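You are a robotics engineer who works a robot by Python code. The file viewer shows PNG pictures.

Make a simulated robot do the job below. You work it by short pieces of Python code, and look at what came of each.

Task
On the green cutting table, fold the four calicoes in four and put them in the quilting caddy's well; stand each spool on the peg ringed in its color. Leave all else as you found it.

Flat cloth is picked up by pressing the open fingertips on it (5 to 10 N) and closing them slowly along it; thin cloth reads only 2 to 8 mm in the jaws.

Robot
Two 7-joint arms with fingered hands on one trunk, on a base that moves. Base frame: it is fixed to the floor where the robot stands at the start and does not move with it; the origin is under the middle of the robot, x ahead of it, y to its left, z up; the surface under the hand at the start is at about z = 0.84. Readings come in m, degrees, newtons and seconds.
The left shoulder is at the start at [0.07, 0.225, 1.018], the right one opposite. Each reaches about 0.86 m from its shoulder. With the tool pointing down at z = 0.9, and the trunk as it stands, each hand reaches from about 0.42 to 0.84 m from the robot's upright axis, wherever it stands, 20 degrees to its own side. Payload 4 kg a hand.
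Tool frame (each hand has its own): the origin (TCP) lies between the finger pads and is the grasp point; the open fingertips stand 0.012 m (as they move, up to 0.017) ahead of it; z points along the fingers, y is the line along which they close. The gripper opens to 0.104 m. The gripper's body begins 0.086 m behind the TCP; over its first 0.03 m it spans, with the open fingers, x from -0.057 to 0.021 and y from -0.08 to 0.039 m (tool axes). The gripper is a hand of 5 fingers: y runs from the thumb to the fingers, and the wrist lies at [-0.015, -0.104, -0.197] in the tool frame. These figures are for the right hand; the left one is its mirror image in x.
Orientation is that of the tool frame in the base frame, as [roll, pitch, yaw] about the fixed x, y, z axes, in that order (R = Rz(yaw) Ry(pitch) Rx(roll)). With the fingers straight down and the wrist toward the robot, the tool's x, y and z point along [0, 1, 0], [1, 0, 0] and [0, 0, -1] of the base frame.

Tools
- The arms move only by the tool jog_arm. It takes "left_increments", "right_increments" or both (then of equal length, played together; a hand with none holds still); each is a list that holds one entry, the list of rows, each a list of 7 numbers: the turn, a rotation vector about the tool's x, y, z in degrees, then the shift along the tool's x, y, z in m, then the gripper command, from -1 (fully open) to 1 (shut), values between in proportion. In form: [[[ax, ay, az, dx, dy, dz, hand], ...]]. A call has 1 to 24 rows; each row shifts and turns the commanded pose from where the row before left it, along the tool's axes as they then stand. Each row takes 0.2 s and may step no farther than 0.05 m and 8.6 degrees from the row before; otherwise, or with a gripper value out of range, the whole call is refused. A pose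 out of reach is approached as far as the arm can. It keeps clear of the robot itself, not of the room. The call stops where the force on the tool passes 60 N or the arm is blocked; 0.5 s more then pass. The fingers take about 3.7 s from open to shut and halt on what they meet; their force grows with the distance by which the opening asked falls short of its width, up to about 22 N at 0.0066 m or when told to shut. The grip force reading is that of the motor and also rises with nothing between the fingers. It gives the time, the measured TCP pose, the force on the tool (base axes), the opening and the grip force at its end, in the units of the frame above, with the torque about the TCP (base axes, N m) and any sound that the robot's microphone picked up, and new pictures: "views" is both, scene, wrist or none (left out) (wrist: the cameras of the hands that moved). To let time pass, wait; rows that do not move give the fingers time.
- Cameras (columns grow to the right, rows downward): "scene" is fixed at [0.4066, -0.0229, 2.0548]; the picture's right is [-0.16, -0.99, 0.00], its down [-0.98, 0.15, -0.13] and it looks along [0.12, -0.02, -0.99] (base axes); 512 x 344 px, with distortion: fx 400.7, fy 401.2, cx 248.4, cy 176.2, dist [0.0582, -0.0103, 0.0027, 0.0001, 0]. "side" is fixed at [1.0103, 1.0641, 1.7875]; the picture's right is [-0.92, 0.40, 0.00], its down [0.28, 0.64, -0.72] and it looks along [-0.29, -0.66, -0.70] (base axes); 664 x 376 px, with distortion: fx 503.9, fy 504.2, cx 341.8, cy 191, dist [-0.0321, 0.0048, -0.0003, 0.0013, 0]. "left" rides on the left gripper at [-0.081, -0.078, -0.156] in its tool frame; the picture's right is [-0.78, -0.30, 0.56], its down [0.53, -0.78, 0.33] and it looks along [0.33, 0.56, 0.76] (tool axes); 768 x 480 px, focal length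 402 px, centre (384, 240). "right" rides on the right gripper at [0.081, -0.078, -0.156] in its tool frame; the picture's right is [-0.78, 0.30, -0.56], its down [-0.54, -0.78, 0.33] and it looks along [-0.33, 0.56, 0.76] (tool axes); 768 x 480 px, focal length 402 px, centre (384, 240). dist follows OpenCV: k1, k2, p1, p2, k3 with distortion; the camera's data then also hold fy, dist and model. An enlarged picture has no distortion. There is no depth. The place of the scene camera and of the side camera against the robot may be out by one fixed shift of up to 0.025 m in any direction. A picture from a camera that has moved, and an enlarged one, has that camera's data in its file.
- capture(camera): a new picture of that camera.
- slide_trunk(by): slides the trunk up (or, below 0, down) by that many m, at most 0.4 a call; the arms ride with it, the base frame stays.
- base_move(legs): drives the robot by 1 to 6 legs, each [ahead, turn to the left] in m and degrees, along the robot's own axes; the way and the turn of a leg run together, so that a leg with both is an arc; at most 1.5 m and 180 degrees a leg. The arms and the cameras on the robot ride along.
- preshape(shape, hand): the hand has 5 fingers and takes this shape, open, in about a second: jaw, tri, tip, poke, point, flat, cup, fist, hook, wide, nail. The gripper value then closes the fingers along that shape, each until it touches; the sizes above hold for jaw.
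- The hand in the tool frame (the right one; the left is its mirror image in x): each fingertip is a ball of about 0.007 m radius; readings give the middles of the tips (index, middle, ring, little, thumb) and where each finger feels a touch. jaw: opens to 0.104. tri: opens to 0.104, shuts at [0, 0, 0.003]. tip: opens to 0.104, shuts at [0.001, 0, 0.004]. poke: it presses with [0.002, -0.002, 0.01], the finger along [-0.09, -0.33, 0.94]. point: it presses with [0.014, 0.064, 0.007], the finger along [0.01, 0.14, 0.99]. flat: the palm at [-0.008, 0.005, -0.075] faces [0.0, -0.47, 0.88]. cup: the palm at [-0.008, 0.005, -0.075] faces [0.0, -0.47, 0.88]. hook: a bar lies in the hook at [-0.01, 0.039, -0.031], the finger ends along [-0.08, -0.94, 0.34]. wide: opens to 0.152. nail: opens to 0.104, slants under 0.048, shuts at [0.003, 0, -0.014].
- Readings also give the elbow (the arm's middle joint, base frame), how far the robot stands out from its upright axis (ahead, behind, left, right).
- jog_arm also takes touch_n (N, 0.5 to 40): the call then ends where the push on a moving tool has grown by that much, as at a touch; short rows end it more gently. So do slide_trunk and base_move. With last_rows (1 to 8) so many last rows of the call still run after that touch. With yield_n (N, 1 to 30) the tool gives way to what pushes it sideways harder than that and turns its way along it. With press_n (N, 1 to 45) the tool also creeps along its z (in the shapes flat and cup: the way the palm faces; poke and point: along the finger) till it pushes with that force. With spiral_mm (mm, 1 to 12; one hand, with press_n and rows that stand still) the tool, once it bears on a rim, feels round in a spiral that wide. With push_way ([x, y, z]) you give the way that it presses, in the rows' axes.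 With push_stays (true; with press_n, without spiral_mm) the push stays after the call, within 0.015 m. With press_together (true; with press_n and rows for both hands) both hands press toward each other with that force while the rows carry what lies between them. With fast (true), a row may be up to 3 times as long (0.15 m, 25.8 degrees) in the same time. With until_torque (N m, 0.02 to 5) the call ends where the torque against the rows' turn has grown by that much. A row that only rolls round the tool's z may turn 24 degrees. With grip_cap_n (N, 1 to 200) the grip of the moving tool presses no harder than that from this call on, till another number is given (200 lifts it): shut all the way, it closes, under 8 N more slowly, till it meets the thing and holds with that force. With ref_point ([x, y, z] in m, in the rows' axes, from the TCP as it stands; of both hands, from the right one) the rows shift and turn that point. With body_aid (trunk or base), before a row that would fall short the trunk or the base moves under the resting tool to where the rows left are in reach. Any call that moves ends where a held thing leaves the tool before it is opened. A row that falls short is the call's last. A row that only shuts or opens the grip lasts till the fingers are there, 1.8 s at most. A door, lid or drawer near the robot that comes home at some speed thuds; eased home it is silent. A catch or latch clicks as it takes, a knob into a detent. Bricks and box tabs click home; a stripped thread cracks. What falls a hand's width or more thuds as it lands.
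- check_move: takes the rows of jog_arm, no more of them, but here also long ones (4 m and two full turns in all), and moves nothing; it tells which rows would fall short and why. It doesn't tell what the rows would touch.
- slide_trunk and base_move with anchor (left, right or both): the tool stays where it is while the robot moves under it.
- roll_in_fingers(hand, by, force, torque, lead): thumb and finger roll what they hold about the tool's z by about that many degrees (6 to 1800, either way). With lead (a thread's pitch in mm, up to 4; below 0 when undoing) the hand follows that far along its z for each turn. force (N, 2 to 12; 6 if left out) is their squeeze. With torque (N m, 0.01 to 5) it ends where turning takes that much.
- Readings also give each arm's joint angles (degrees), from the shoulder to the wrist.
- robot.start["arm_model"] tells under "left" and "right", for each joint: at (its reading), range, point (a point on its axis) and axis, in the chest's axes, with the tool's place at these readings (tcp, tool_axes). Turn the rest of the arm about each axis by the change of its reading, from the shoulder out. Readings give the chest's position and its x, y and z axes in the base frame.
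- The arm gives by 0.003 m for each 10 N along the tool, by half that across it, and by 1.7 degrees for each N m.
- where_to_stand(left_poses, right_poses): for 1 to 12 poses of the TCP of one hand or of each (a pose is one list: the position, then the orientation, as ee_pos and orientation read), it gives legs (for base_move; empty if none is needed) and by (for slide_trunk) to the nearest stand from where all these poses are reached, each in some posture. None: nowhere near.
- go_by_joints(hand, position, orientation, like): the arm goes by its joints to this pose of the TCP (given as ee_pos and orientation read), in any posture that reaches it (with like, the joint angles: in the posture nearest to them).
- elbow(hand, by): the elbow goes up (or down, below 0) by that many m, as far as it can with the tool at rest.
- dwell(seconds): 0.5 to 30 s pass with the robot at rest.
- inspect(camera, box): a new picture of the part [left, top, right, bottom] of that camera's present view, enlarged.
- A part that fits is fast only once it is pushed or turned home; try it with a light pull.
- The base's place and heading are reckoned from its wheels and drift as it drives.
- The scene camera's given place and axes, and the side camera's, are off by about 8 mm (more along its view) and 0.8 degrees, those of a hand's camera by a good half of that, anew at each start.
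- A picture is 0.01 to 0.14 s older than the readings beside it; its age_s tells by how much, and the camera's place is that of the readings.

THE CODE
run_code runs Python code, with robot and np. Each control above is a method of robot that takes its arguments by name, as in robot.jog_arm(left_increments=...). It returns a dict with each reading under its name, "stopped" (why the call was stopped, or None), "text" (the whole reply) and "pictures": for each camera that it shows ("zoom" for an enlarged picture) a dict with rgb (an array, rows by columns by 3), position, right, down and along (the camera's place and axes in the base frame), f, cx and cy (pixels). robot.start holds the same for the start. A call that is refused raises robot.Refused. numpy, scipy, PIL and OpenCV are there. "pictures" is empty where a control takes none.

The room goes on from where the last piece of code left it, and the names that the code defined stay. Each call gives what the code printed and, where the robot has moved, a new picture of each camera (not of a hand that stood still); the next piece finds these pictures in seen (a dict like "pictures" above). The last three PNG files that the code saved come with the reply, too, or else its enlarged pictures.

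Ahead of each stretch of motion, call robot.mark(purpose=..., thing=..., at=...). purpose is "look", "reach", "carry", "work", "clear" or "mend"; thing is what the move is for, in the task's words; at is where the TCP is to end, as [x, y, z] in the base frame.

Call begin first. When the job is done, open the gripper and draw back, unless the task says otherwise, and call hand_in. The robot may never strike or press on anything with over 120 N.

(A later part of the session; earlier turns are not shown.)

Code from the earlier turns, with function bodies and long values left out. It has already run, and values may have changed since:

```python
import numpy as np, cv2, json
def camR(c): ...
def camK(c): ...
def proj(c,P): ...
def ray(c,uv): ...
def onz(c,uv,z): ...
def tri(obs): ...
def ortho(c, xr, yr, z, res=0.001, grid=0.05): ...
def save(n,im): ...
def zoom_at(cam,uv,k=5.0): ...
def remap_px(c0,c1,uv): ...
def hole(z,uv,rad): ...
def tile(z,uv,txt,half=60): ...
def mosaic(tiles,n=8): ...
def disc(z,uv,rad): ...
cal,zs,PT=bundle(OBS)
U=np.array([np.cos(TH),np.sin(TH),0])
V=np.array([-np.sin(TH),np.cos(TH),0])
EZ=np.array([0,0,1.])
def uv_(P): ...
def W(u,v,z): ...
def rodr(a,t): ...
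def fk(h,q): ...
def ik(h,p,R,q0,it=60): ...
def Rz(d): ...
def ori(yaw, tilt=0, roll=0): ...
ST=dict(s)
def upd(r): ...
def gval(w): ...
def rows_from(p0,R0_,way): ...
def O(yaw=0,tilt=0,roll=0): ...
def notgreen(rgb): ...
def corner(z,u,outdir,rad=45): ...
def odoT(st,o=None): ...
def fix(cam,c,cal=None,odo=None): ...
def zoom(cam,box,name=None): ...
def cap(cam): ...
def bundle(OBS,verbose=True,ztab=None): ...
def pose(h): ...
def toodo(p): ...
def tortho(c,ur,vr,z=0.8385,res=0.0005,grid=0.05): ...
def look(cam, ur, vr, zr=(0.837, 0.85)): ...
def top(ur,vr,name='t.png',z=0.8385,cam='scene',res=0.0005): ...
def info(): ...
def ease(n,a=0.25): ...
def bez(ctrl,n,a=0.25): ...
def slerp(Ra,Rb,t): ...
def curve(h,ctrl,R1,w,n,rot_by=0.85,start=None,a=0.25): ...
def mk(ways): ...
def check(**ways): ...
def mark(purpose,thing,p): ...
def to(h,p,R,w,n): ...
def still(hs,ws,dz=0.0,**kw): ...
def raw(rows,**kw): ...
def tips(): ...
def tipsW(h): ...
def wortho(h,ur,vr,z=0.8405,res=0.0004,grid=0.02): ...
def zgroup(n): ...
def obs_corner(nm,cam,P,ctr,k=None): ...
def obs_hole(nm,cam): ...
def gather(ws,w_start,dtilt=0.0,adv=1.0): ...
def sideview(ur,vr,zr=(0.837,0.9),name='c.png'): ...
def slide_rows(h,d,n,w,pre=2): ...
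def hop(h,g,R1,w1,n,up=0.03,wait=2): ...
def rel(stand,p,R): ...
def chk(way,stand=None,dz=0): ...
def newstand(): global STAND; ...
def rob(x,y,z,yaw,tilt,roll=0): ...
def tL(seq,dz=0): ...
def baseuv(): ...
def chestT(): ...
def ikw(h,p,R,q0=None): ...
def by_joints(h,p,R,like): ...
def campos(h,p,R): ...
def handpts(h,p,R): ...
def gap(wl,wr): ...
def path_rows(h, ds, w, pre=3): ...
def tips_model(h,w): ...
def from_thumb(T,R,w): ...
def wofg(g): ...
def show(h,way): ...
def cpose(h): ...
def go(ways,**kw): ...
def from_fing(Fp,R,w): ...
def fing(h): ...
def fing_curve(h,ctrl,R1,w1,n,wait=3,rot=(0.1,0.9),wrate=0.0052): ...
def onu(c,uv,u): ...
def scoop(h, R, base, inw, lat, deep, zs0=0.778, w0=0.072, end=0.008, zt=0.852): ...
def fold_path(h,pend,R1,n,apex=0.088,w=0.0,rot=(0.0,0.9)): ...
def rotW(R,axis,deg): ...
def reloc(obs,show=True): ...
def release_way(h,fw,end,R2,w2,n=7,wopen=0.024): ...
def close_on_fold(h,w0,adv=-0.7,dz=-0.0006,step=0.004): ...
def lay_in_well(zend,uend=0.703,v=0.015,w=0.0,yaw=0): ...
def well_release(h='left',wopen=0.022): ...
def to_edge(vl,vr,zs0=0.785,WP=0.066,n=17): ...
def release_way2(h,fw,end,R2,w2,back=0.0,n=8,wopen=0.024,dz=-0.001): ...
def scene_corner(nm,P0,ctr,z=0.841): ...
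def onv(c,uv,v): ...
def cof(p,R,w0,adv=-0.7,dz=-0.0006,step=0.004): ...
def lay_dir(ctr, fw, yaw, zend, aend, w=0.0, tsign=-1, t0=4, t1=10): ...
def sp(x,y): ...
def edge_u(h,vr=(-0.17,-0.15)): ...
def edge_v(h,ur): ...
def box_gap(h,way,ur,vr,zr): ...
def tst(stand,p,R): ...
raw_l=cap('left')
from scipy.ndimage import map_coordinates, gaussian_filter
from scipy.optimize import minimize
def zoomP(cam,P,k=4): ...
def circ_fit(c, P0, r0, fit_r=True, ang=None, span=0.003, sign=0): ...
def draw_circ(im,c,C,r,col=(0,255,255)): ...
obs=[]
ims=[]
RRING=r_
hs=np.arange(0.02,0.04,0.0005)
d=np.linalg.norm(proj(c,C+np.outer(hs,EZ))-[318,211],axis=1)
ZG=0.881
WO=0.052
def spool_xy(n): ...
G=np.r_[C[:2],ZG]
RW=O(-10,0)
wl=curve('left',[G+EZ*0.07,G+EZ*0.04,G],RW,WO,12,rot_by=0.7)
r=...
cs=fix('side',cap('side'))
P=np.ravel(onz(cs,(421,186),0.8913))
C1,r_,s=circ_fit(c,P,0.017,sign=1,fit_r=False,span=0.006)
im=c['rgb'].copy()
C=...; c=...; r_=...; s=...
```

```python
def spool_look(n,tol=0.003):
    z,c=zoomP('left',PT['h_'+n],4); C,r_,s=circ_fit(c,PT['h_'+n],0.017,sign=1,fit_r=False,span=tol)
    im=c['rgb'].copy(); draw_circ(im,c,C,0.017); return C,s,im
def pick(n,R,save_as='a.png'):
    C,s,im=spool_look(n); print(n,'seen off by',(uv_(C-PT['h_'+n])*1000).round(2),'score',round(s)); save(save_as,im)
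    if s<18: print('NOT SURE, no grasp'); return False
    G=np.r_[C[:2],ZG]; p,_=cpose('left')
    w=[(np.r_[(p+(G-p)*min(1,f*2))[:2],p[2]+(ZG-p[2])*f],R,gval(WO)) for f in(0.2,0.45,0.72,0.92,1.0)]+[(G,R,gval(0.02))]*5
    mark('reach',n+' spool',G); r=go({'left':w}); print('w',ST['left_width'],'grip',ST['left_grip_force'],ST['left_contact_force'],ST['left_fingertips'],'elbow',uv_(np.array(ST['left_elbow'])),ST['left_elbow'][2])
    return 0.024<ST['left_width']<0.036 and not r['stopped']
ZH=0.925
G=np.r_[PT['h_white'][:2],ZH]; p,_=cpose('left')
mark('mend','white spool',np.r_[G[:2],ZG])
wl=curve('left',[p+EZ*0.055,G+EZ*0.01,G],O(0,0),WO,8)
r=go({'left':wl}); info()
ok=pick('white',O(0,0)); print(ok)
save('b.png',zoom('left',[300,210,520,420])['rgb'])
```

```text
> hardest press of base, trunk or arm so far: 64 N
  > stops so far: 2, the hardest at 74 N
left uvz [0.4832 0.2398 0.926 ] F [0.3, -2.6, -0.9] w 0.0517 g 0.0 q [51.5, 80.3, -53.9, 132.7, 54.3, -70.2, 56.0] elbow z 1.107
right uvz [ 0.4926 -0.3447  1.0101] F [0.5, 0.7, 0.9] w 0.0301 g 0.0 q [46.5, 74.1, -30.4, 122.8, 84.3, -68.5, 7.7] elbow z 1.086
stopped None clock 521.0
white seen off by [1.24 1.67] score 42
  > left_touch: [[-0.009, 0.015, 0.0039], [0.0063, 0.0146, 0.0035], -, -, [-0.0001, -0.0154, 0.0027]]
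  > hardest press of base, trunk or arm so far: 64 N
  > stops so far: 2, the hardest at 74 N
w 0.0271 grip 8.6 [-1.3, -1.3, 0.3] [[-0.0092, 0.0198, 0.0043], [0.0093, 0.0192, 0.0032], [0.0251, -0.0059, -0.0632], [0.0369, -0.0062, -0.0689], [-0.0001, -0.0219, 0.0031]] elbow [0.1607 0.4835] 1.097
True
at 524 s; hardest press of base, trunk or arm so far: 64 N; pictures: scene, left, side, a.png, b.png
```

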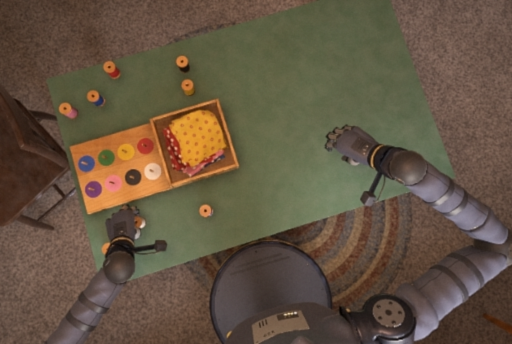

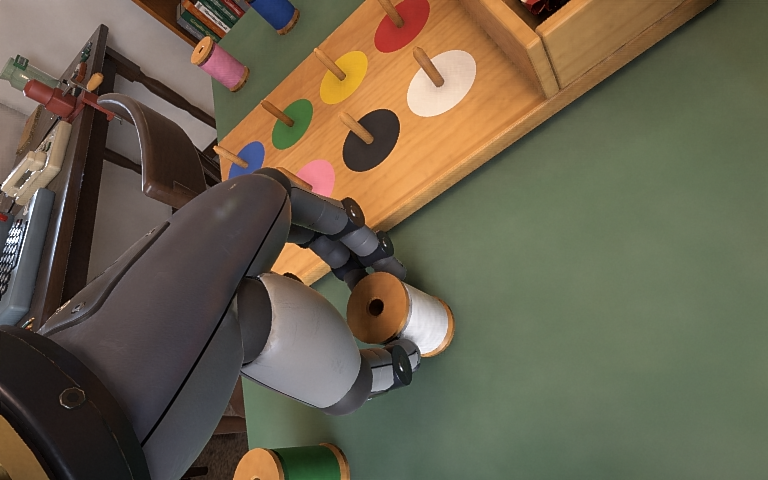

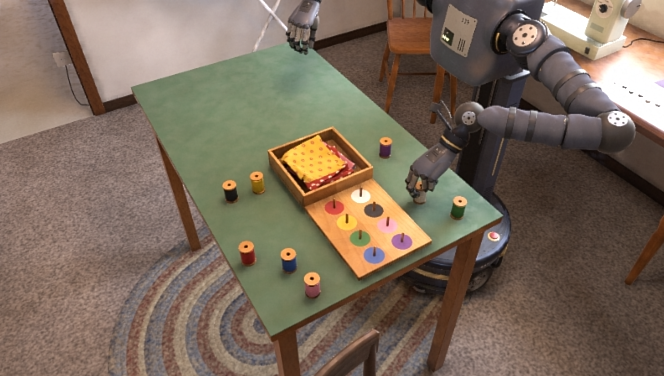

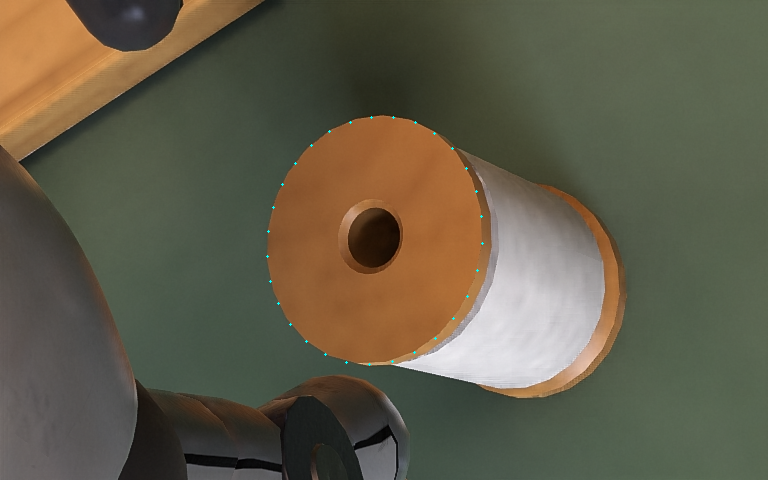

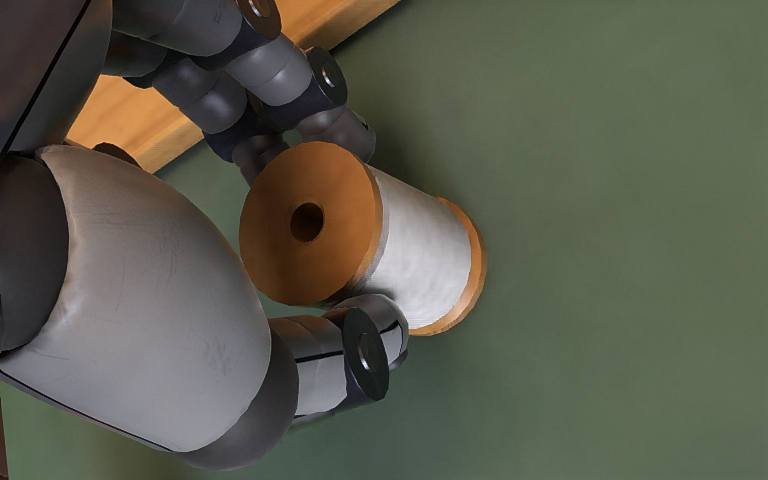

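```python
info()
print(PT)
```

```text
left uvz [0.484  0.2411 0.8808] F [-1.3, -1.3, 0.3] w 0.0271 g 8.6 q [45.9, 79.6, -57.3, 131.1, 46.3, -64.8, 58.8] elbow z 1.097
right uvz [ 0.4926 -0.3446  1.0101] F [0.5, 0.8, 0.8] w 0.0301 g 0.2 q [46.5, 74.1, -30.4, 122.8, 84.3, -68.5, 7.7] elbow z 1.086
stopped None clock 524.1
{'bFL': array([0.7044, 0.4767, 0.8568]), 'bNL': array([0.499 , 0.4485, 0.8568]), 'd_black': array([0.5831, 0.3041, 0.8568]), 'd_blue': array([0.646 , 0.4341, 0.8568]), 'd_green': array([0.6542, 0.3746, 0.8568]), 'd_pink': array([0.5749, 0.3636, 0.8568]), 'd_purple': array([0.5668, 0.4231, 0.8568]), 'd_red': array([0.6706, 0.2555, 0.8568]), 'd_white': array([0.5913, 0.2449, 0.8568]), 'd_yellow': array([0.6623, 0.3151, 0.8568]), 'h_black': array([0.8993, 0.1057, 0.8913]), 'h_blue': array([0.835 , 0.3784, 0.8913]), 'h_green': array([0.3878, 0.3897, 0.8913]), 'h_pink': array([0.8105, 0.4621, 0.8913]), 'h_purple': array([0.4482, 0.1046, 0.8913]), 'h_red': array([0.916 , 0.3206, 0.8913]), 'h_white': array([0.4455, 0.3036, 0.8913]), 'h_yellow': array([0.8252, 0.101 , 0.8913]), 'pFL': array([ 1.0162, -0.2789,  0.8405]), 'pFR': array([ 1.05  , -0.5521,  0.8405]), 'pNL': array([ 0.7386, -0.3091,  0.8405]), 'pNR': array([ 0.7771, -0.5825,  0.8405]), 'rFL': array([ 0.6701, -0.0438,  0.8405]), 'rFR': array([ 0.7049, -0.3186,  0.8405]), 'rNL': array([ 0.3939, -0.0747,  0.8405]), 'tFL': array([0.9304, 0.5285, 0.8395]), 'tNL': array([0.2774, 0.4377, 0.8395]), 'tNR': array([ 0.4279, -0.648 ,  0.8395]), 'wFL': array([0.7396, 0.2241, 0.8966]), 'wFR': array([0.7681, 0.018 , 0.8966]), 'wNL': array([0.5329, 0.1956, 0.8966]), 'wNR': array([ 0.5614, -0.0104,  0.8966]), 'yFL': array([0.9756, 0.0174, 0.8405]), 'yFR': array([ 1.0093, -0.2562,  0.8405]), 'yNL': array([ 0.6975, -0.0123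,  0.8405]), 'yNR': array([ 0.7322, -0.2863,  0.8405]), 'rNR': array([ 0.4272, -0.3489,  0.8405]), 'rFL2': array([ 0.6365, -0.0456,  0.8405]), 'rFR2': array([ 0.6764, -0.3204,  0.8405]), 'rNL2': array([ 0.3677, -0.085 ,  0.8405]), 'lFR': array([ 0.7129, -0.5878,  0.8405]), 'lNL': array([ 0.4824, -0.4043,  0.8405]), 'lNR': array([ 0.5095, -0.6083,  0.8405]), 'pFL3': array([ 0.8082, -0.3539,  0.8405]), 'pFL4': array([ 0.624 , -0.3749,  0.841 ]), 'rNL5': array([ 0.484 , -0.4028,  0.843 ]), 'yFL2': array([ 0.8279, -0.3625,  0.841 ]), 'yNL2': array([ 0.5526, -0.3718,  0.841 ]), 'tFR': array([ 1.0796, -0.5579,  0.8395]), 'yFL3': array([ 0.6361, -0.3734,  0.843 ])}
at 524 s; hardest press of base, trunk or arm so far: 64 N; pictures: none, as the robot has not moved
```

```python
ZP=0.937
p0,R0=cpose('left'); T=np.r_[PT['d_white'][:2],ZP]
way=curve('left',[p0+EZ*0.10,T+EZ*0.055,T],O(0,0),0.02,11)
print(np.array([np.r_[uv_(p),p[2]] for p,_,_ in way]).round(3))
if check(left=way):
    mark('carry','white spool',np.r_[T[:2],0.898]); r=go({'left':way}); info(); print(uv_(np.array(ST['left_elbow'])))
```

```text
[[0.484 0.241 0.889]
 [0.487 0.239 0.906]
 [0.496 0.234 0.928]
 [0.511 0.225 0.945]
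 [0.529 0.215 0.958]
 [0.549 0.203 0.966]
 [0.569 0.191 0.97 ]
 [0.59  0.179 0.968]
 [0.61  0.167 0.959]
 [0.618 0.162 0.945]
 [0.619 0.162 0.937]]
left_increments 11 max step 0.0244 0.84
every row is in reach
  > left_touch: [[-0.0082, 0.0144, 0.0033], [0.0057, 0.0142, 0.0031], -, -, [-0.0009, -0.0155, 0.0028]]
  > hardest press of base, trunk or arm so far: 64 N
  > stops so far: 2, the hardest at 74 N
left uvz [0.6193 0.1618 0.9359] F [-0.6, -0.9, -1.1] w 0.0271 g 9.0 q [64.0, 47.6, -58.1, 106.7, 44.6, -87.0, 57.6] elbow z 1.049
right uvz [ 0.4929 -0.3449  1.01  ] F [0.9, 1.0, 1.1] w 0.0301 g 0.0 q [46.5, 74.1, -30.4, 122.8, 84.3, -68.6, 7.7] elbow z 1.086
stopped None clock 526.8
[0.3127 0.3929]
at 527 s; hardest press of base, trunk or arm so far: 64 N; pictures: scene, left, side
```

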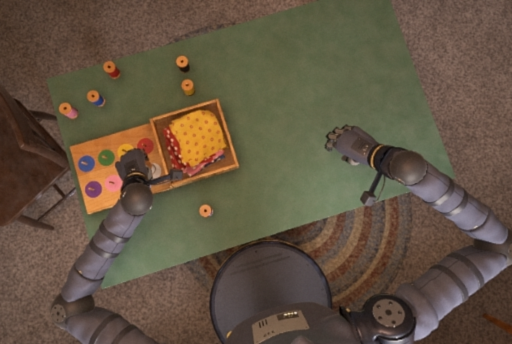

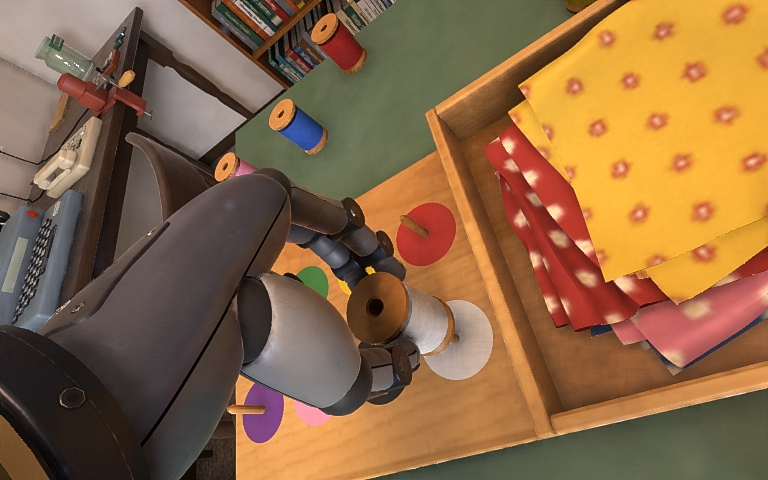

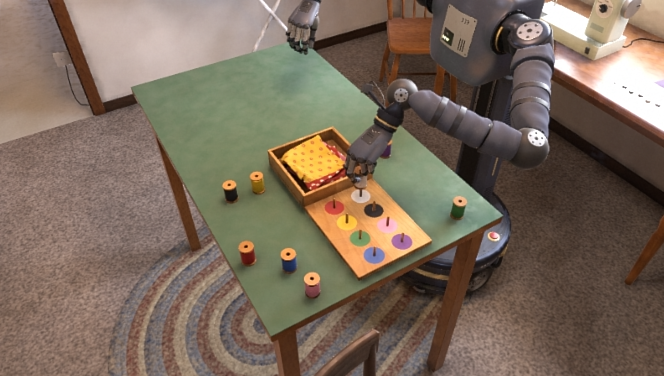

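```python
def held_look(n,k=3.2):
    p,R=pose('left'); Tp=p+EZ*0.0103; Bp=p-EZ*0.041
    z,c=zoomP('left',p-EZ*0.035,k)
    C,r_,s=circ_fit(c,Tp,0.017,sign=1,fit_r=True,span=0.003)
    D,rr,sd=circ_fit(c,PT['d_'+n],RRING,sign=0,fit_r=True,span=0.003,ang=np.arange(150,370,4.0))
    im=c['rgb'].copy(); draw_circ(im,c,C,r_); draw_circ(im,c,D,rr,(255,0,255)); draw_circ(im,c,C-EZ*0.0513,0.017,(0,255,0))
    print('top rel TCP',(uv_(C-p)*1000).round(2),'r',round(r_*1000,2),'s',round(s),'| ring rel PT',(uv_(D-PT['d_'+n])*1000).round(2),'r',round(rr*1000,2),'s',round(sd),'| ring-top',(uv_(D-C)*1000).round(2))
    return C,D,im,c
C,D,im,c=held_look('white'); save('a.png',im); print(RRING)
```

```text
top rel TCP [ 1.51 -1.23] r 16.92 s 12 | ring rel PT [0.69 1.53] r 24.96 s 58 | ring-top [-0.87  2.59]
0.024982701582538555
at 527 s; hardest press of base, trunk or arm so far: 64 N; pictures: a.png
```

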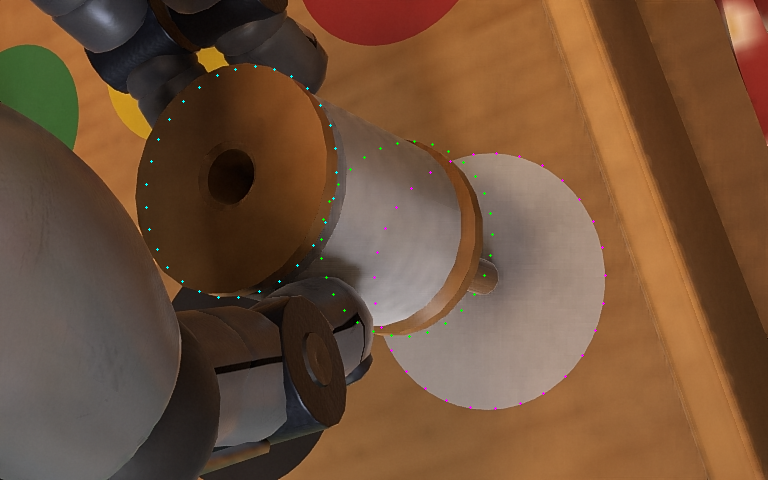

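```python
def spool_fit(c,p,span=0.004):
    Tp=p+EZ*0.0103
    C,r_,s=circ_fit(c,Tp,0.017,sign=0,fit_r=True,span=span)
    # the visible lower rim of the bottom flange: side that faces the camera
    d=uv_(c['position']-p); a0=np.degrees(np.arctan2(d[1],d[0]))
    B,rb,sb=circ_fit(c,C-EZ*0.0513,r_,sign=0,fit_r=False,span=0.003,ang=np.arange(a0-65,a0+66,3.0))
    return C,r_,s,B,sb,a0
p,R=pose('left')
C,r_,s,B,sb,a0=spool_fit(c,p)
im=c['rgb'].copy(); draw_circ(im,c,C,r_); draw_circ(im,c,B,r_,(0,255,0)); save('a.png',im)
print((uv_(C-p)*1000).round(2),r_,s,(uv_(B-p)*1000).round(2),sb,a0,'ring-B',(uv_(D-B)*1000).round(2))
```

```text
[2.74 0.33] 0.01703821267395356 41.393065533318754 [2.22 0.38] 51.443872538302756 -125.19545402367014 ring-B [-1.57  0.98]
at 527 s; hardest press of base, trunk or arm so far: 64 N; pictures: a.png
```

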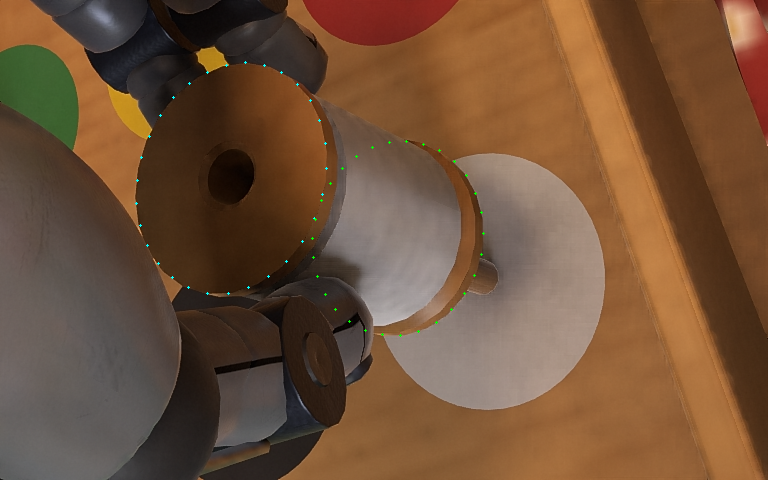

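```python
ZS=0.8972
def lower(n,dxy,R):
    p,_=cpose('left'); G=np.r_[p[:2]+dxy[:2],ZS]
    w=[(np.r_[G[:2],z],R,gval(0.02)) for z in np.r_[p[2]-0.002,np.linspace(p[2]-0.002,ZS,8)[1:]]]
    mark('carry',n+' spool',G); r=go({'left':w},touch_n=7); p,_=pose('left')
    print('z',p[2].round(4),'F',ST['left_contact_force'],'w',ST['left_width'],'stopped',r['stopped']); return p[2]<0.8995
ok=lower('white',D-B,O(0,0)); info()
z,c=zoomP('left',pose('left')[0]-EZ*0.02,3.2); save('a.png',c['rgb'])
```

```text
> left_touch: [[-0.0084, 0.0146, 0.004], [0.0062, 0.0142, 0.0032], -, -, [-0.0013, -0.0159, 0.002]]
  > hardest press of base, trunk or arm so far: 64 N
  > stops so far: 2, the hardest at 74 N
z 0.8981 F [-0.1, -1.8, 1.2] w 0.0271 stopped None
left uvz [0.6175 0.1628 0.8981] F [-0.1, -1.8, 1.2] w 0.0271 g 9.1 q [59.5, 48.2, -59.3, 106.9, 40.7, -82.6, 59.1] elbow z 1.033
right uvz [ 0.4928 -0.3448  1.0101] F [1.0, 1.0, 1.1] w 0.0301 g 0.1 q [46.5, 74.1, -30.4, 122.8, 84.3, -68.6, 7.7] elbow z 1.086
stopped None clock 528.8
at 529 s; hardest press of base, trunk or arm so far: 64 N; pictures: scene, left, side, a.png
```

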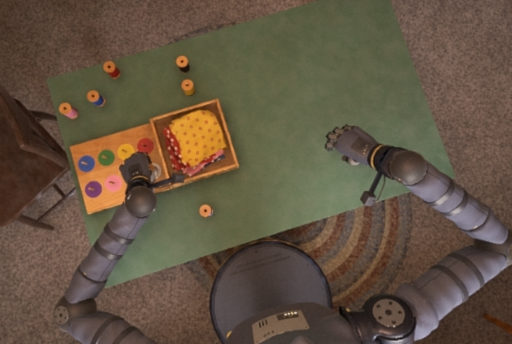

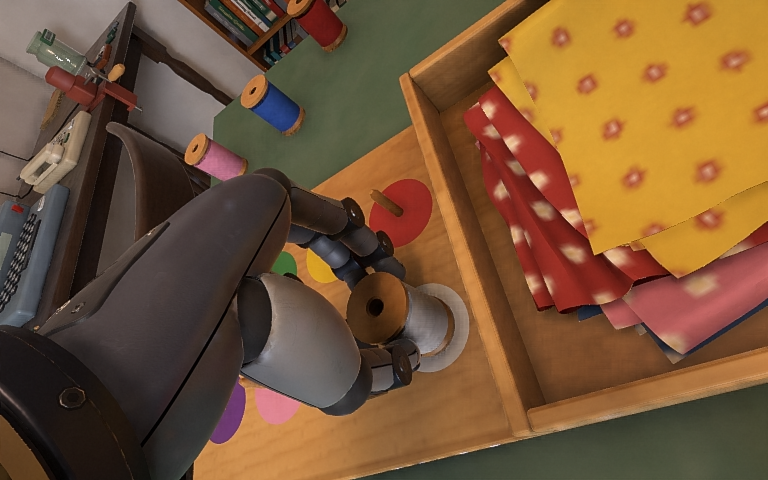

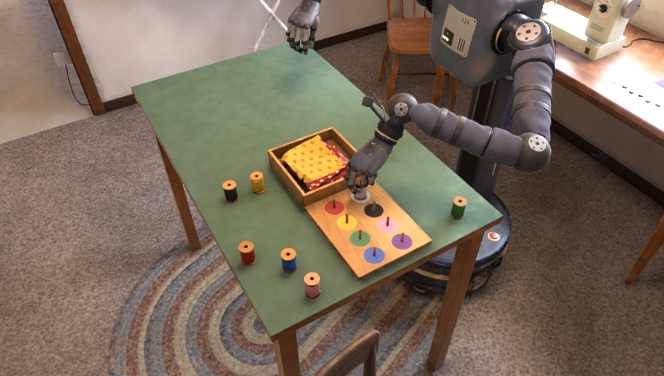

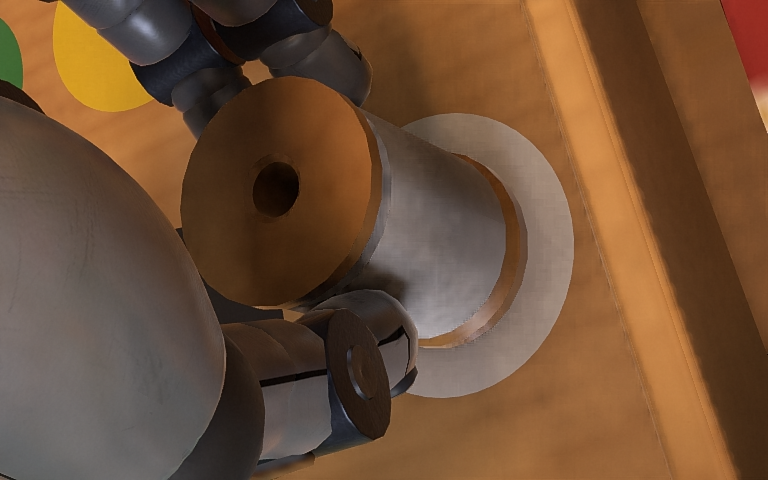

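```python
def release_and_hover(n_from,n,R,npts=12,zc=0.06):
    p0,R0=cpose('left'); H=np.r_[PT['h_'+n][:2],ZH]
    w1=[(p0,R0,gval(WO)),(p0+EZ*0.008,R0,gval(WO)),(p0+EZ*0.024,R0,gval(WO))]
    p1=w1[-1][0]
    w2=curve('left',[p1+EZ*zc,H+EZ*zc,H],R,WO,npts,start=(p1,R0),a=0.15)
    return w1,w2
w1,w2=release_and_hover('white','purple',O(-5,0),npts=10)
print(np.array([np.r_[uv_(p),p[2]] for p,_,_ in w1+w2]).round(3))
print(check(left=w1+w2))
im=top((0.36,0.60),(-0.08,0.40),z=0.8913,res=0.0006)
```

```text
[[0.617 0.163 0.898]
 [0.617 0.163 0.906]
 [0.617 0.163 0.922]
 [0.615 0.161 0.934]
 [0.6   0.149 0.952]
 [0.58  0.134 0.962]
 [0.559 0.119 0.967]
 [0.538 0.103 0.969]
 [0.517 0.087 0.968]
 [0.496 0.071 0.963]
 [0.476 0.056 0.955]
 [0.461 0.044 0.937]
 [0.458 0.042 0.925]]
left_increments 13 max step 0.0265 0.59
every row is in reach
True
at 529 s; hardest press of base, trunk or arm so far: 64 N; pictures: scene, side, t.png
```

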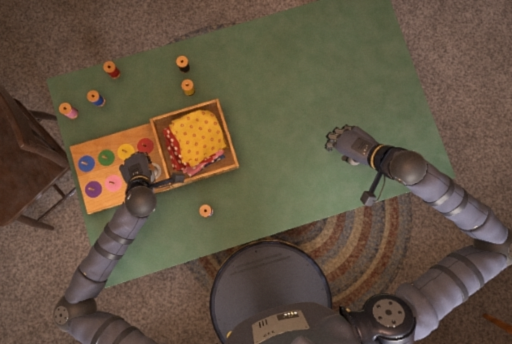

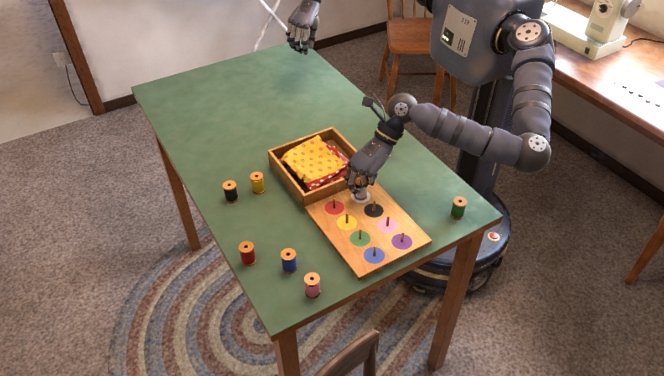

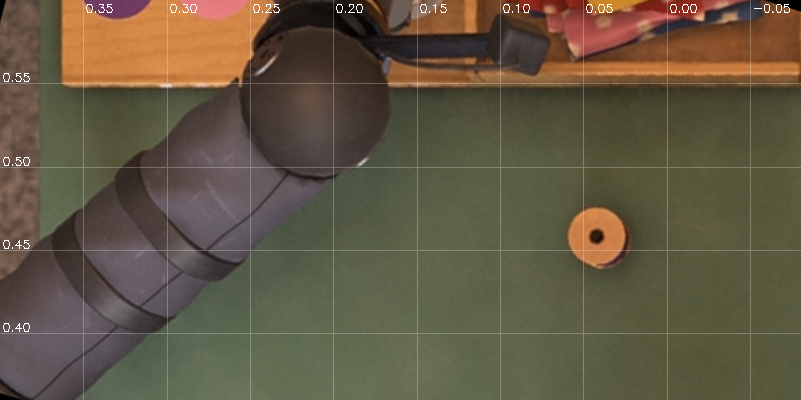

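```python
mark('clear','white spool',w1[-1][0]); r=go({'left':w1}); print(ST['left_width'],ST['left_contact_force'],r['stopped'])
if not r['stopped'] and ST['left_width']>0.045:
    mark('reach','purple spool',np.r_[PT['h_purple'][:2],ZG]); r=go({'left':w2}); info(); print(uv_(np.array(ST['left_elbow'])))
    C,s,im=spool_look('purple'); print((uv_(C-PT['h_purple'])*1000).round(2),s); save('a.png',im)
```

```text
> hardest press of base, trunk or arm so far: 64 N
  > stops so far: 2, the hardest at 74 N
0.0517 [0.1, -0.8, -0.6] None
  > hardest press of base, trunk or arm so far: 64 N
  > stops so far: 2, the hardest at 74 N
left uvz [0.4589 0.0424 0.9253] F [0.4, -0.4, 1.1] w 0.0517 g 0.0 q [68.3, 39.6, -73.1, 135.8, 42.1, -105.2, 87.0] elbow z 1.049
right uvz [ 0.4928 -0.3447  1.0102] F [2.0, 1.2, 1.5] w 0.0301 g 0.0 q [46.5, 74.1, -30.4, 122.8, 84.3, -68.5, 7.7] elbow z 1.0859
stopped None clock 533.2
[0.347  0.3558]
[0.44 1.28] 29.00024826357056
at 533 s; hardest press of base, trunk or arm so far: 64 N; pictures: scene, left, side, a.png
```

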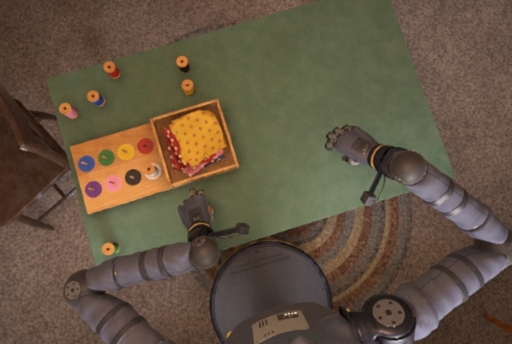

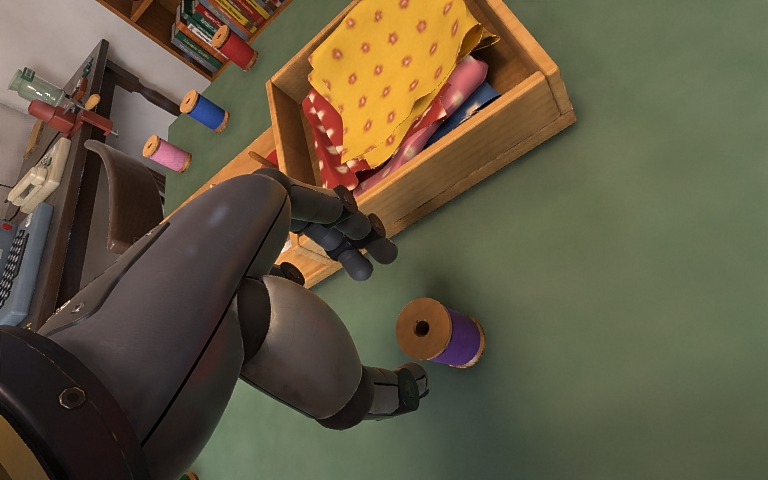

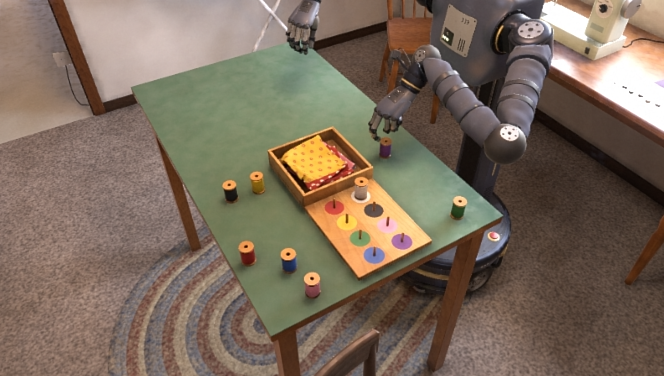

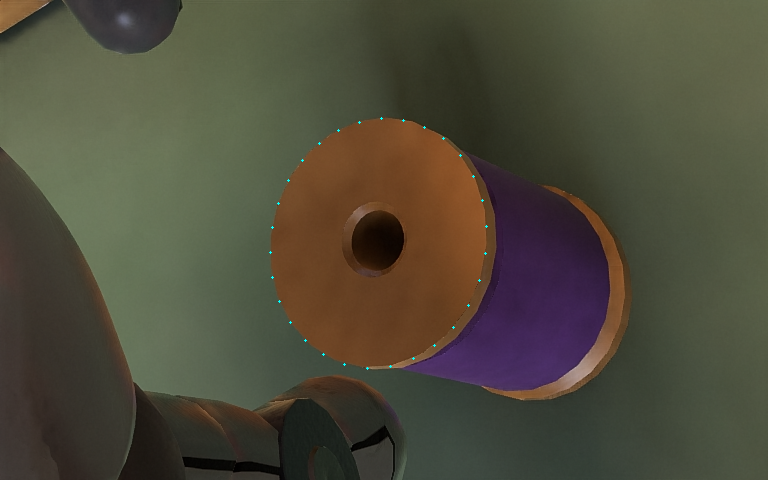

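```python
def carry_way(n,R,npts=12,up=0.11,dn=0.06):
    p0,R0=cpose('left'); T=np.r_[(PT['d_'+n]-U*0.0016+V*0.001)[:2],ZP]
    return curve('left',[p0+EZ*up,T+EZ*dn,T],R,0.02,npts),T
def measure_held(n,k=3.2):
    p,R=pose('left'); z,c=zoomP('left',p-EZ*0.035,k)
    C,r_,s,B,sb,a0=spool_fit(c,p)
    D,rr,sd=circ_fit(c,PT['d_'+n],RRING,sign=0,fit_r=False,span=0.004,ang=np.arange(a0-85,a0+135,4.0))
    im=c['rgb'].copy(); draw_circ(im,c,C,r_); draw_circ(im,c,B,r_,(0,255,0)); draw_circ(im,c,D,rr,(255,0,255)); save('a.png',im)
    print('top',(uv_(C-p)*1000).round(2),'r',round(r_*1000,2),round(s),'| bottom',(uv_(B-p)*1000).round(2),round(sb),'| ring rel PT',(uv_(D-PT['d_'+n])*1000).round(2),round(sd),'| ring-bottom',(uv_(D-B)*1000).round(2))
    return D-B
if pick('purple',O(-5,0),'b.png'):
    way,T=carry_way('purple',O(5,0),14)
    print(np.array([np.r_[uv_(p),p[2]] for p,_,_ in way]).round(3))
    if check(left=way):
        mark('carry','purple spool',np.r_[T[:2],0.898]); r=go({'left':way}); info(); print(uv_(np.array(ST['left_elbow'])))
        dxy=measure_held('purple')
```

```text
purple seen off by [0.44 1.28] score 28
  > left_touch: [[-0.0072, 0.0148, 0.0044], [0.0072, 0.0139, 0.0039], -, -, [-0.0016, -0.0169, 0.0035]]
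  > hardest press of base, trunk or arm so far: 64 N
  > stops so far: 2, the hardest at 74 N
w 0.0268 grip 8.9 [0.9, -1.5, 0.7] [[-0.0094, 0.0197, 0.0033], [0.0089, 0.0187, 0.0039], [0.0247, -0.0066, -0.0636], [0.037, -0.0061, -0.069], [0.0, -0.0226, 0.0026]] elbow [0.331  0.3641] 1.027
[[0.459 0.044 0.891]
 [0.462 0.051 0.909]
 [0.472 0.069 0.93 ]
 [0.486 0.095 0.947]
 [0.501 0.123 0.959]
 [0.516 0.152 0.967]
 [0.532 0.182 0.972]
 [0.548 0.212 0.974]
 [0.564 0.242 0.975]
 [0.58  0.272 0.973]
 [0.596 0.302 0.968]
 [0.609 0.326 0.958]
 [0.616 0.34  0.946]
 [0.618 0.343 0.937]]
left_increments 14 max step 0.034 0.88
every row is in reach
  > left_touch: [[-0.0069, 0.0155, 0.0044], [0.0059, 0.014, 0.0037], -, -, [-0.0012, -0.0173, 0.003]]
  > hardest press of base, trunk or arm so far: 64 N
  > stops so far: 2, the hardest at 74 N
left uvz [0.6173 0.3431 0.9381] F [-0.8, -1.4, 0.4] w 0.0264 g 9.0 q [65.2, 69.4, -60.8, 99.2, 57.3, -69.3, 44.3] elbow z 1.096
right uvz [ 0.4927 -0.3447  1.0101] F [2.0, 1.2, 1.3] w 0.0301 g 0.1 q [46.4, 74.2, -30.4, 122.8, 84.2, -68.4, 7.7] elbow z 1.087
stopped None clock 539.6
[0.2226 0.4639]
top [ 2.17 -0.08] r 16.99 36 | bottom [2.   0.04] 56 | ring rel PT [0.29 1.2 ] 60 | ring-bottom [ 0.31 -0.45]
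at 540 s; hardest press of base, trunk or arm so far: 64 N; pictures: scene, left, side, b.png, a.png
```

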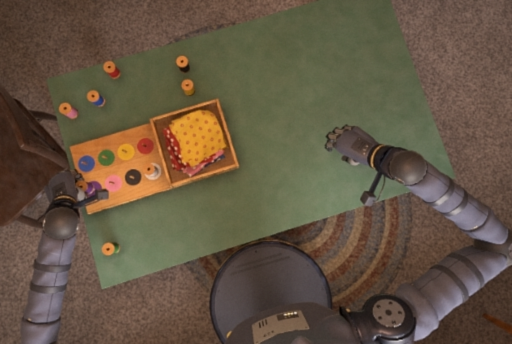

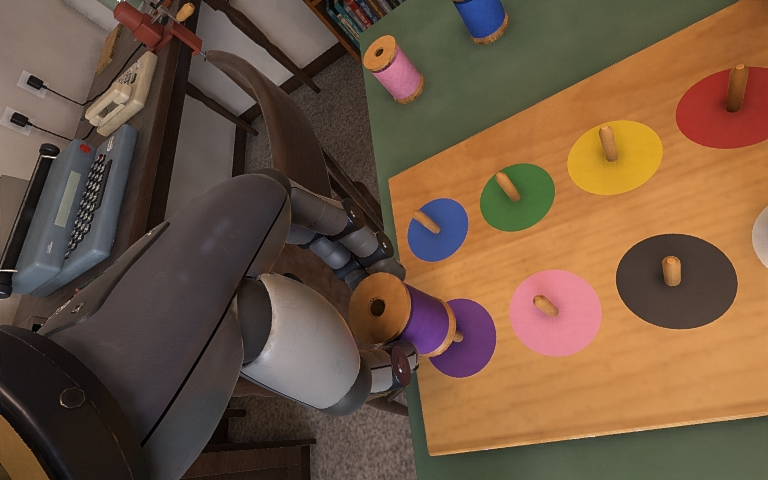

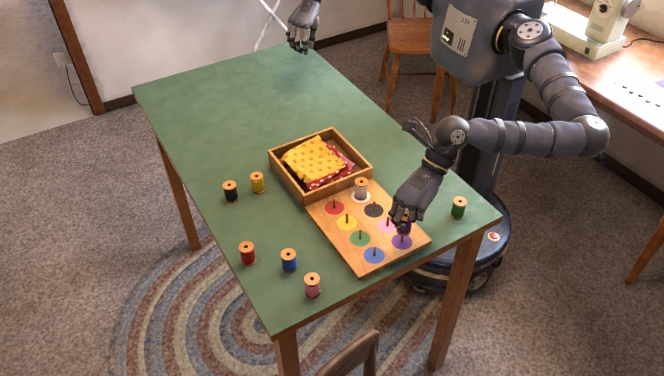

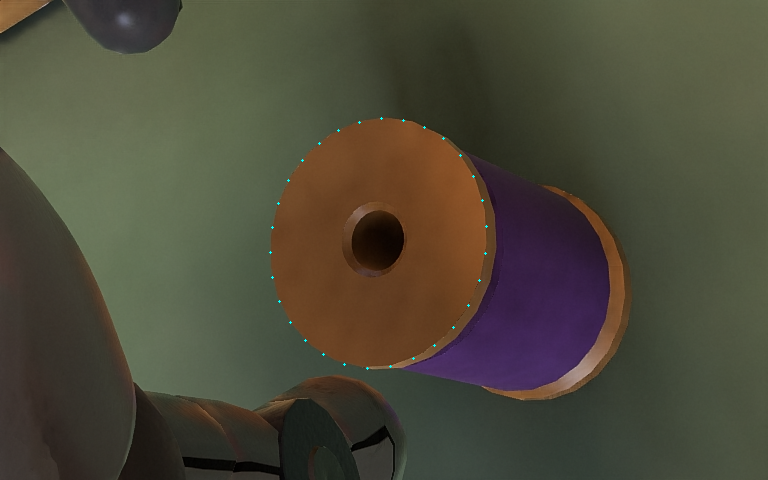

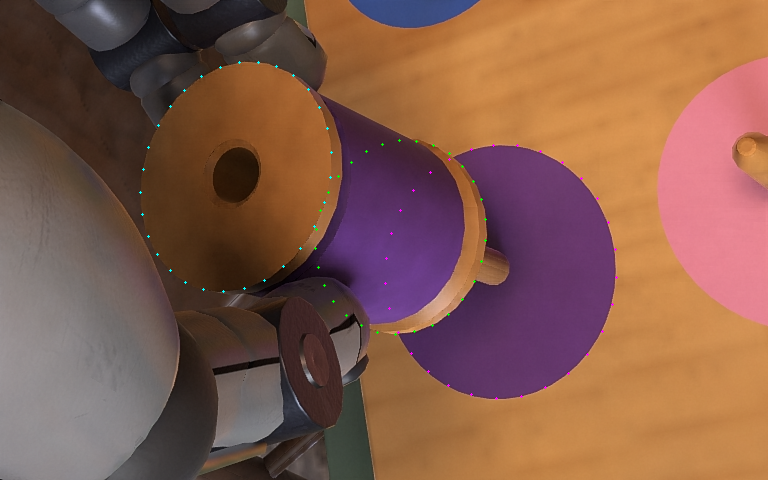

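```python
def seat_and_next(n,dxy,Rn,nxt,Rx,npts=10):
    if not lower(n,dxy,Rn): print('NOT SEATED'); return False
    w1,w2=release_and_hover(n,nxt,Rx,npts=npts)
    if not check(left=w1+w2): return False
    mark('clear',n+' spool',w1[-1][0]); r=go({'left':w1}); print(ST['left_width'],ST['left_contact_force'],r['stopped'])
    if r['stopped'] or ST['left_width']<0.045: return False
    mark('reach',nxt+' spool',np.r_[PT['h_'+nxt][:2],ZG]); r=go({'left':w2}); info(); print(uv_(np.array(ST['left_elbow'])))
    C,s,im=spool_look(nxt); print(nxt,(uv_(C-PT['h_'+nxt])*1000).round(2),s); save('a.png',im); return True
seat_and_next('purple',dxy,O(5,0),'green',O(10,0),9)
```

```text
> left_touch: [[-0.0068, 0.0152, 0.0031], [0.0077, 0.0133, 0.0042], -, -, [-0.0014, -0.0168, 0.0031]]
  > hardest press of base, trunk or arm so far: 64 N
  > stops so far: 2, the hardest at 74 N
z 0.8981 F [0.8, -0.4, 3.9] w 0.0264 stopped None
left_increments 12 max step 0.0273 0.65
every row is in reach
  > hardest press of base, trunk or arm so far: 64 N
  > stops so far: 2, the hardest at 74 N
0.0513 [2.0, -0.4, -2.6] None
  > hardest press of base, trunk or arm so far: 64 N
  > stops so far: 2, the hardest at 74 N
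left uvz [0.4377 0.333  0.9252] F [0.3, -1.8, 2.0] w 0.0513 g 0.0 q [57.1, 98.8, -65.2, 135.5, 53.6, -63.6, 67.6] elbow z 1.168
right uvz [ 0.4929 -0.3445  1.0101] F [1.9, 1.2, 1.4] w 0.0301 g 0.1 q [46.4, 74.2, -30.4, 122.8, 84.2, -68.4, 7.7] elbow z 1.087
stopped None clock 546.0
[0.0751 0.4924]
green [-0.69  1.59] 47.51213420055447
at 546 s; hardest press of base, trunk or arm so far: 64 N; pictures: scene, left, side, a.png
```

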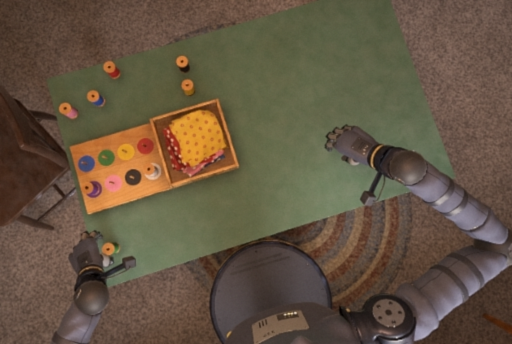

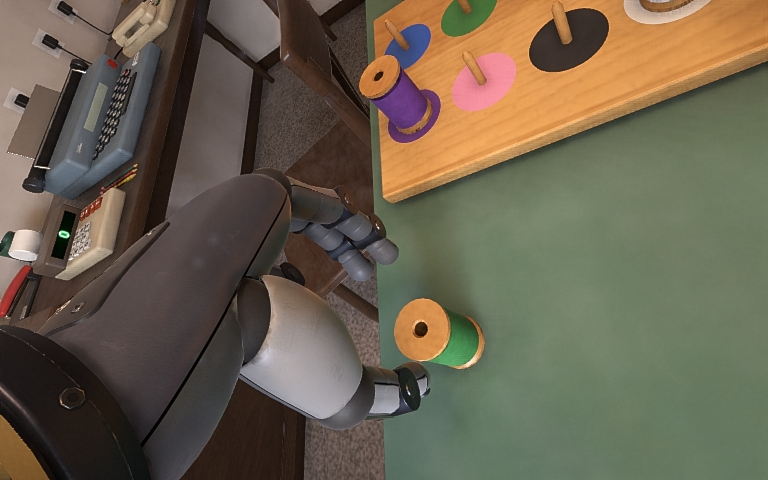

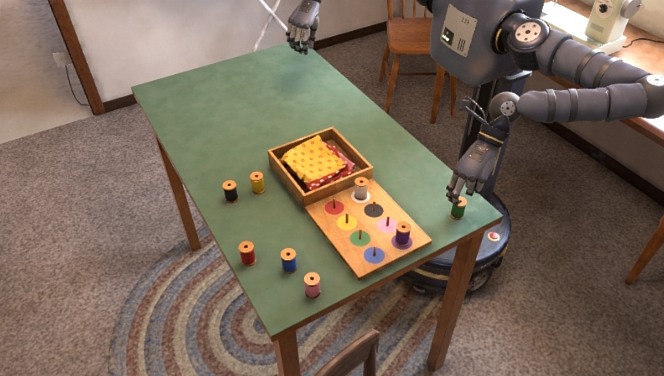

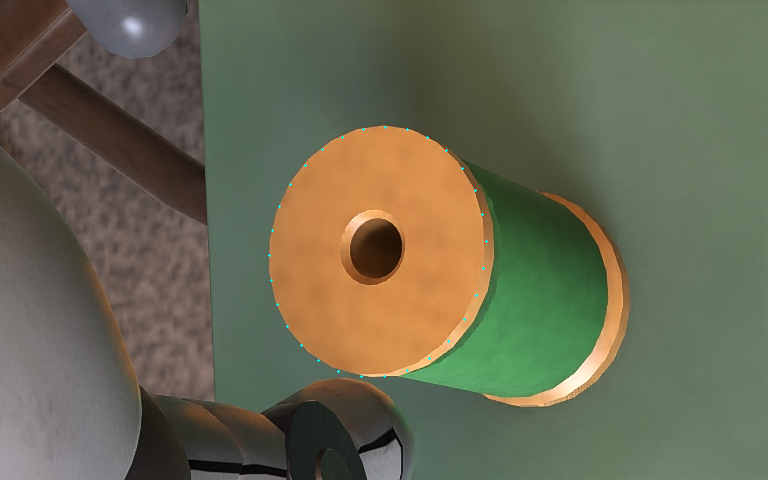

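```python
def pick_and_carry(n,Rg,Rp,npts=13,up=0.12,dn=0.07):
    if not pick(n,Rg,'b.png'): print('NOT HELD'); return None
    way,T=carry_way(n,Rp,npts,up,dn)
    print(np.array([np.r_[uv_(p),p[2]] for p,_,_ in way]).round(3))
    if not check(left=way): return None
    mark('carry',n+' spool',np.r_[T[:2],0.898]); r=go({'left':way}); info(); print(uv_(np.array(ST['left_elbow'])))
    return measure_held(n)
dxy=pick_and_carry('green',O(10,0),O(3,0))
```

```text
green seen off by [-0.64  1.62] score 46
  > left_touch: [[-0.0073, 0.0152, 0.0042], [0.0047, 0.014, 0.0043], -, -, [-0.0003, -0.0169, 0.0032]]
  > hardest press of base, trunk or arm so far: 64 N
  > stops so far: 2, the hardest at 74 N
w 0.0277 grip 6.5 [1.9, -2.6, 0.8] [[-0.0086, 0.0196, 0.0036], [0.0084, 0.0191, 0.0039], [0.0246, -0.0055, -0.0646], [0.0372, -0.0066, -0.0693], [-0.0001, -0.0229, 0.0033]] elbow [0.0832 0.4922] 1.163
[[0.438 0.334 0.891]
 [0.442 0.334 0.909]
 [0.457 0.33  0.933]
 [0.481 0.326 0.953]
 [0.509 0.32  0.966]
 [0.538 0.314 0.975]
 [0.568 0.308 0.981]
 [0.599 0.302 0.982]
 [0.63  0.296 0.98 ]
 [0.66  0.29  0.974]
 [0.685 0.285 0.961]
 [0.696 0.283 0.946]
 [0.698 0.282 0.937]]
left_increments 13 max step 0.0313 0.63
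every row is in reach
  > left_touch: [[-0.0062, 0.0156, 0.0043], [0.0061, 0.014, 0.0038], -, -, [0.0004, -0.0168, 0.0028]]
  > hardest press of base, trunk or arm so far: 64 N
  > stops so far: 2, the hardest at 74 N
left uvz [0.6983 0.2828 0.9365] F [0.8, -2.9, 1.8] w 0.0262 g 6.0 q [71.0, 51.6, -62.9, 83.0, 53.0, -71.8, 41.3] elbow z 1.08
right uvz [ 0.4928 -0.3448  1.01  ] F [2.1, 0.7, 2.4] w 0.0301 g 0.1 q [46.5, 74.1, -30.4, 122.8, 84.3, -68.5, 7.7] elbow z 1.086
stopped None clock 552.3
[0.3067 0.4078]
top [1.96 0.04] r 17.02 35 | bottom [0.71 1.33] 58 | ring rel PT [0.39 1.63] 60 | ring-bottom [ 0.74 -0.99]
at 552 s; hardest press of base, trunk or arm so far: 64 N; pictures: scene, left, side, b.png, a.png
```

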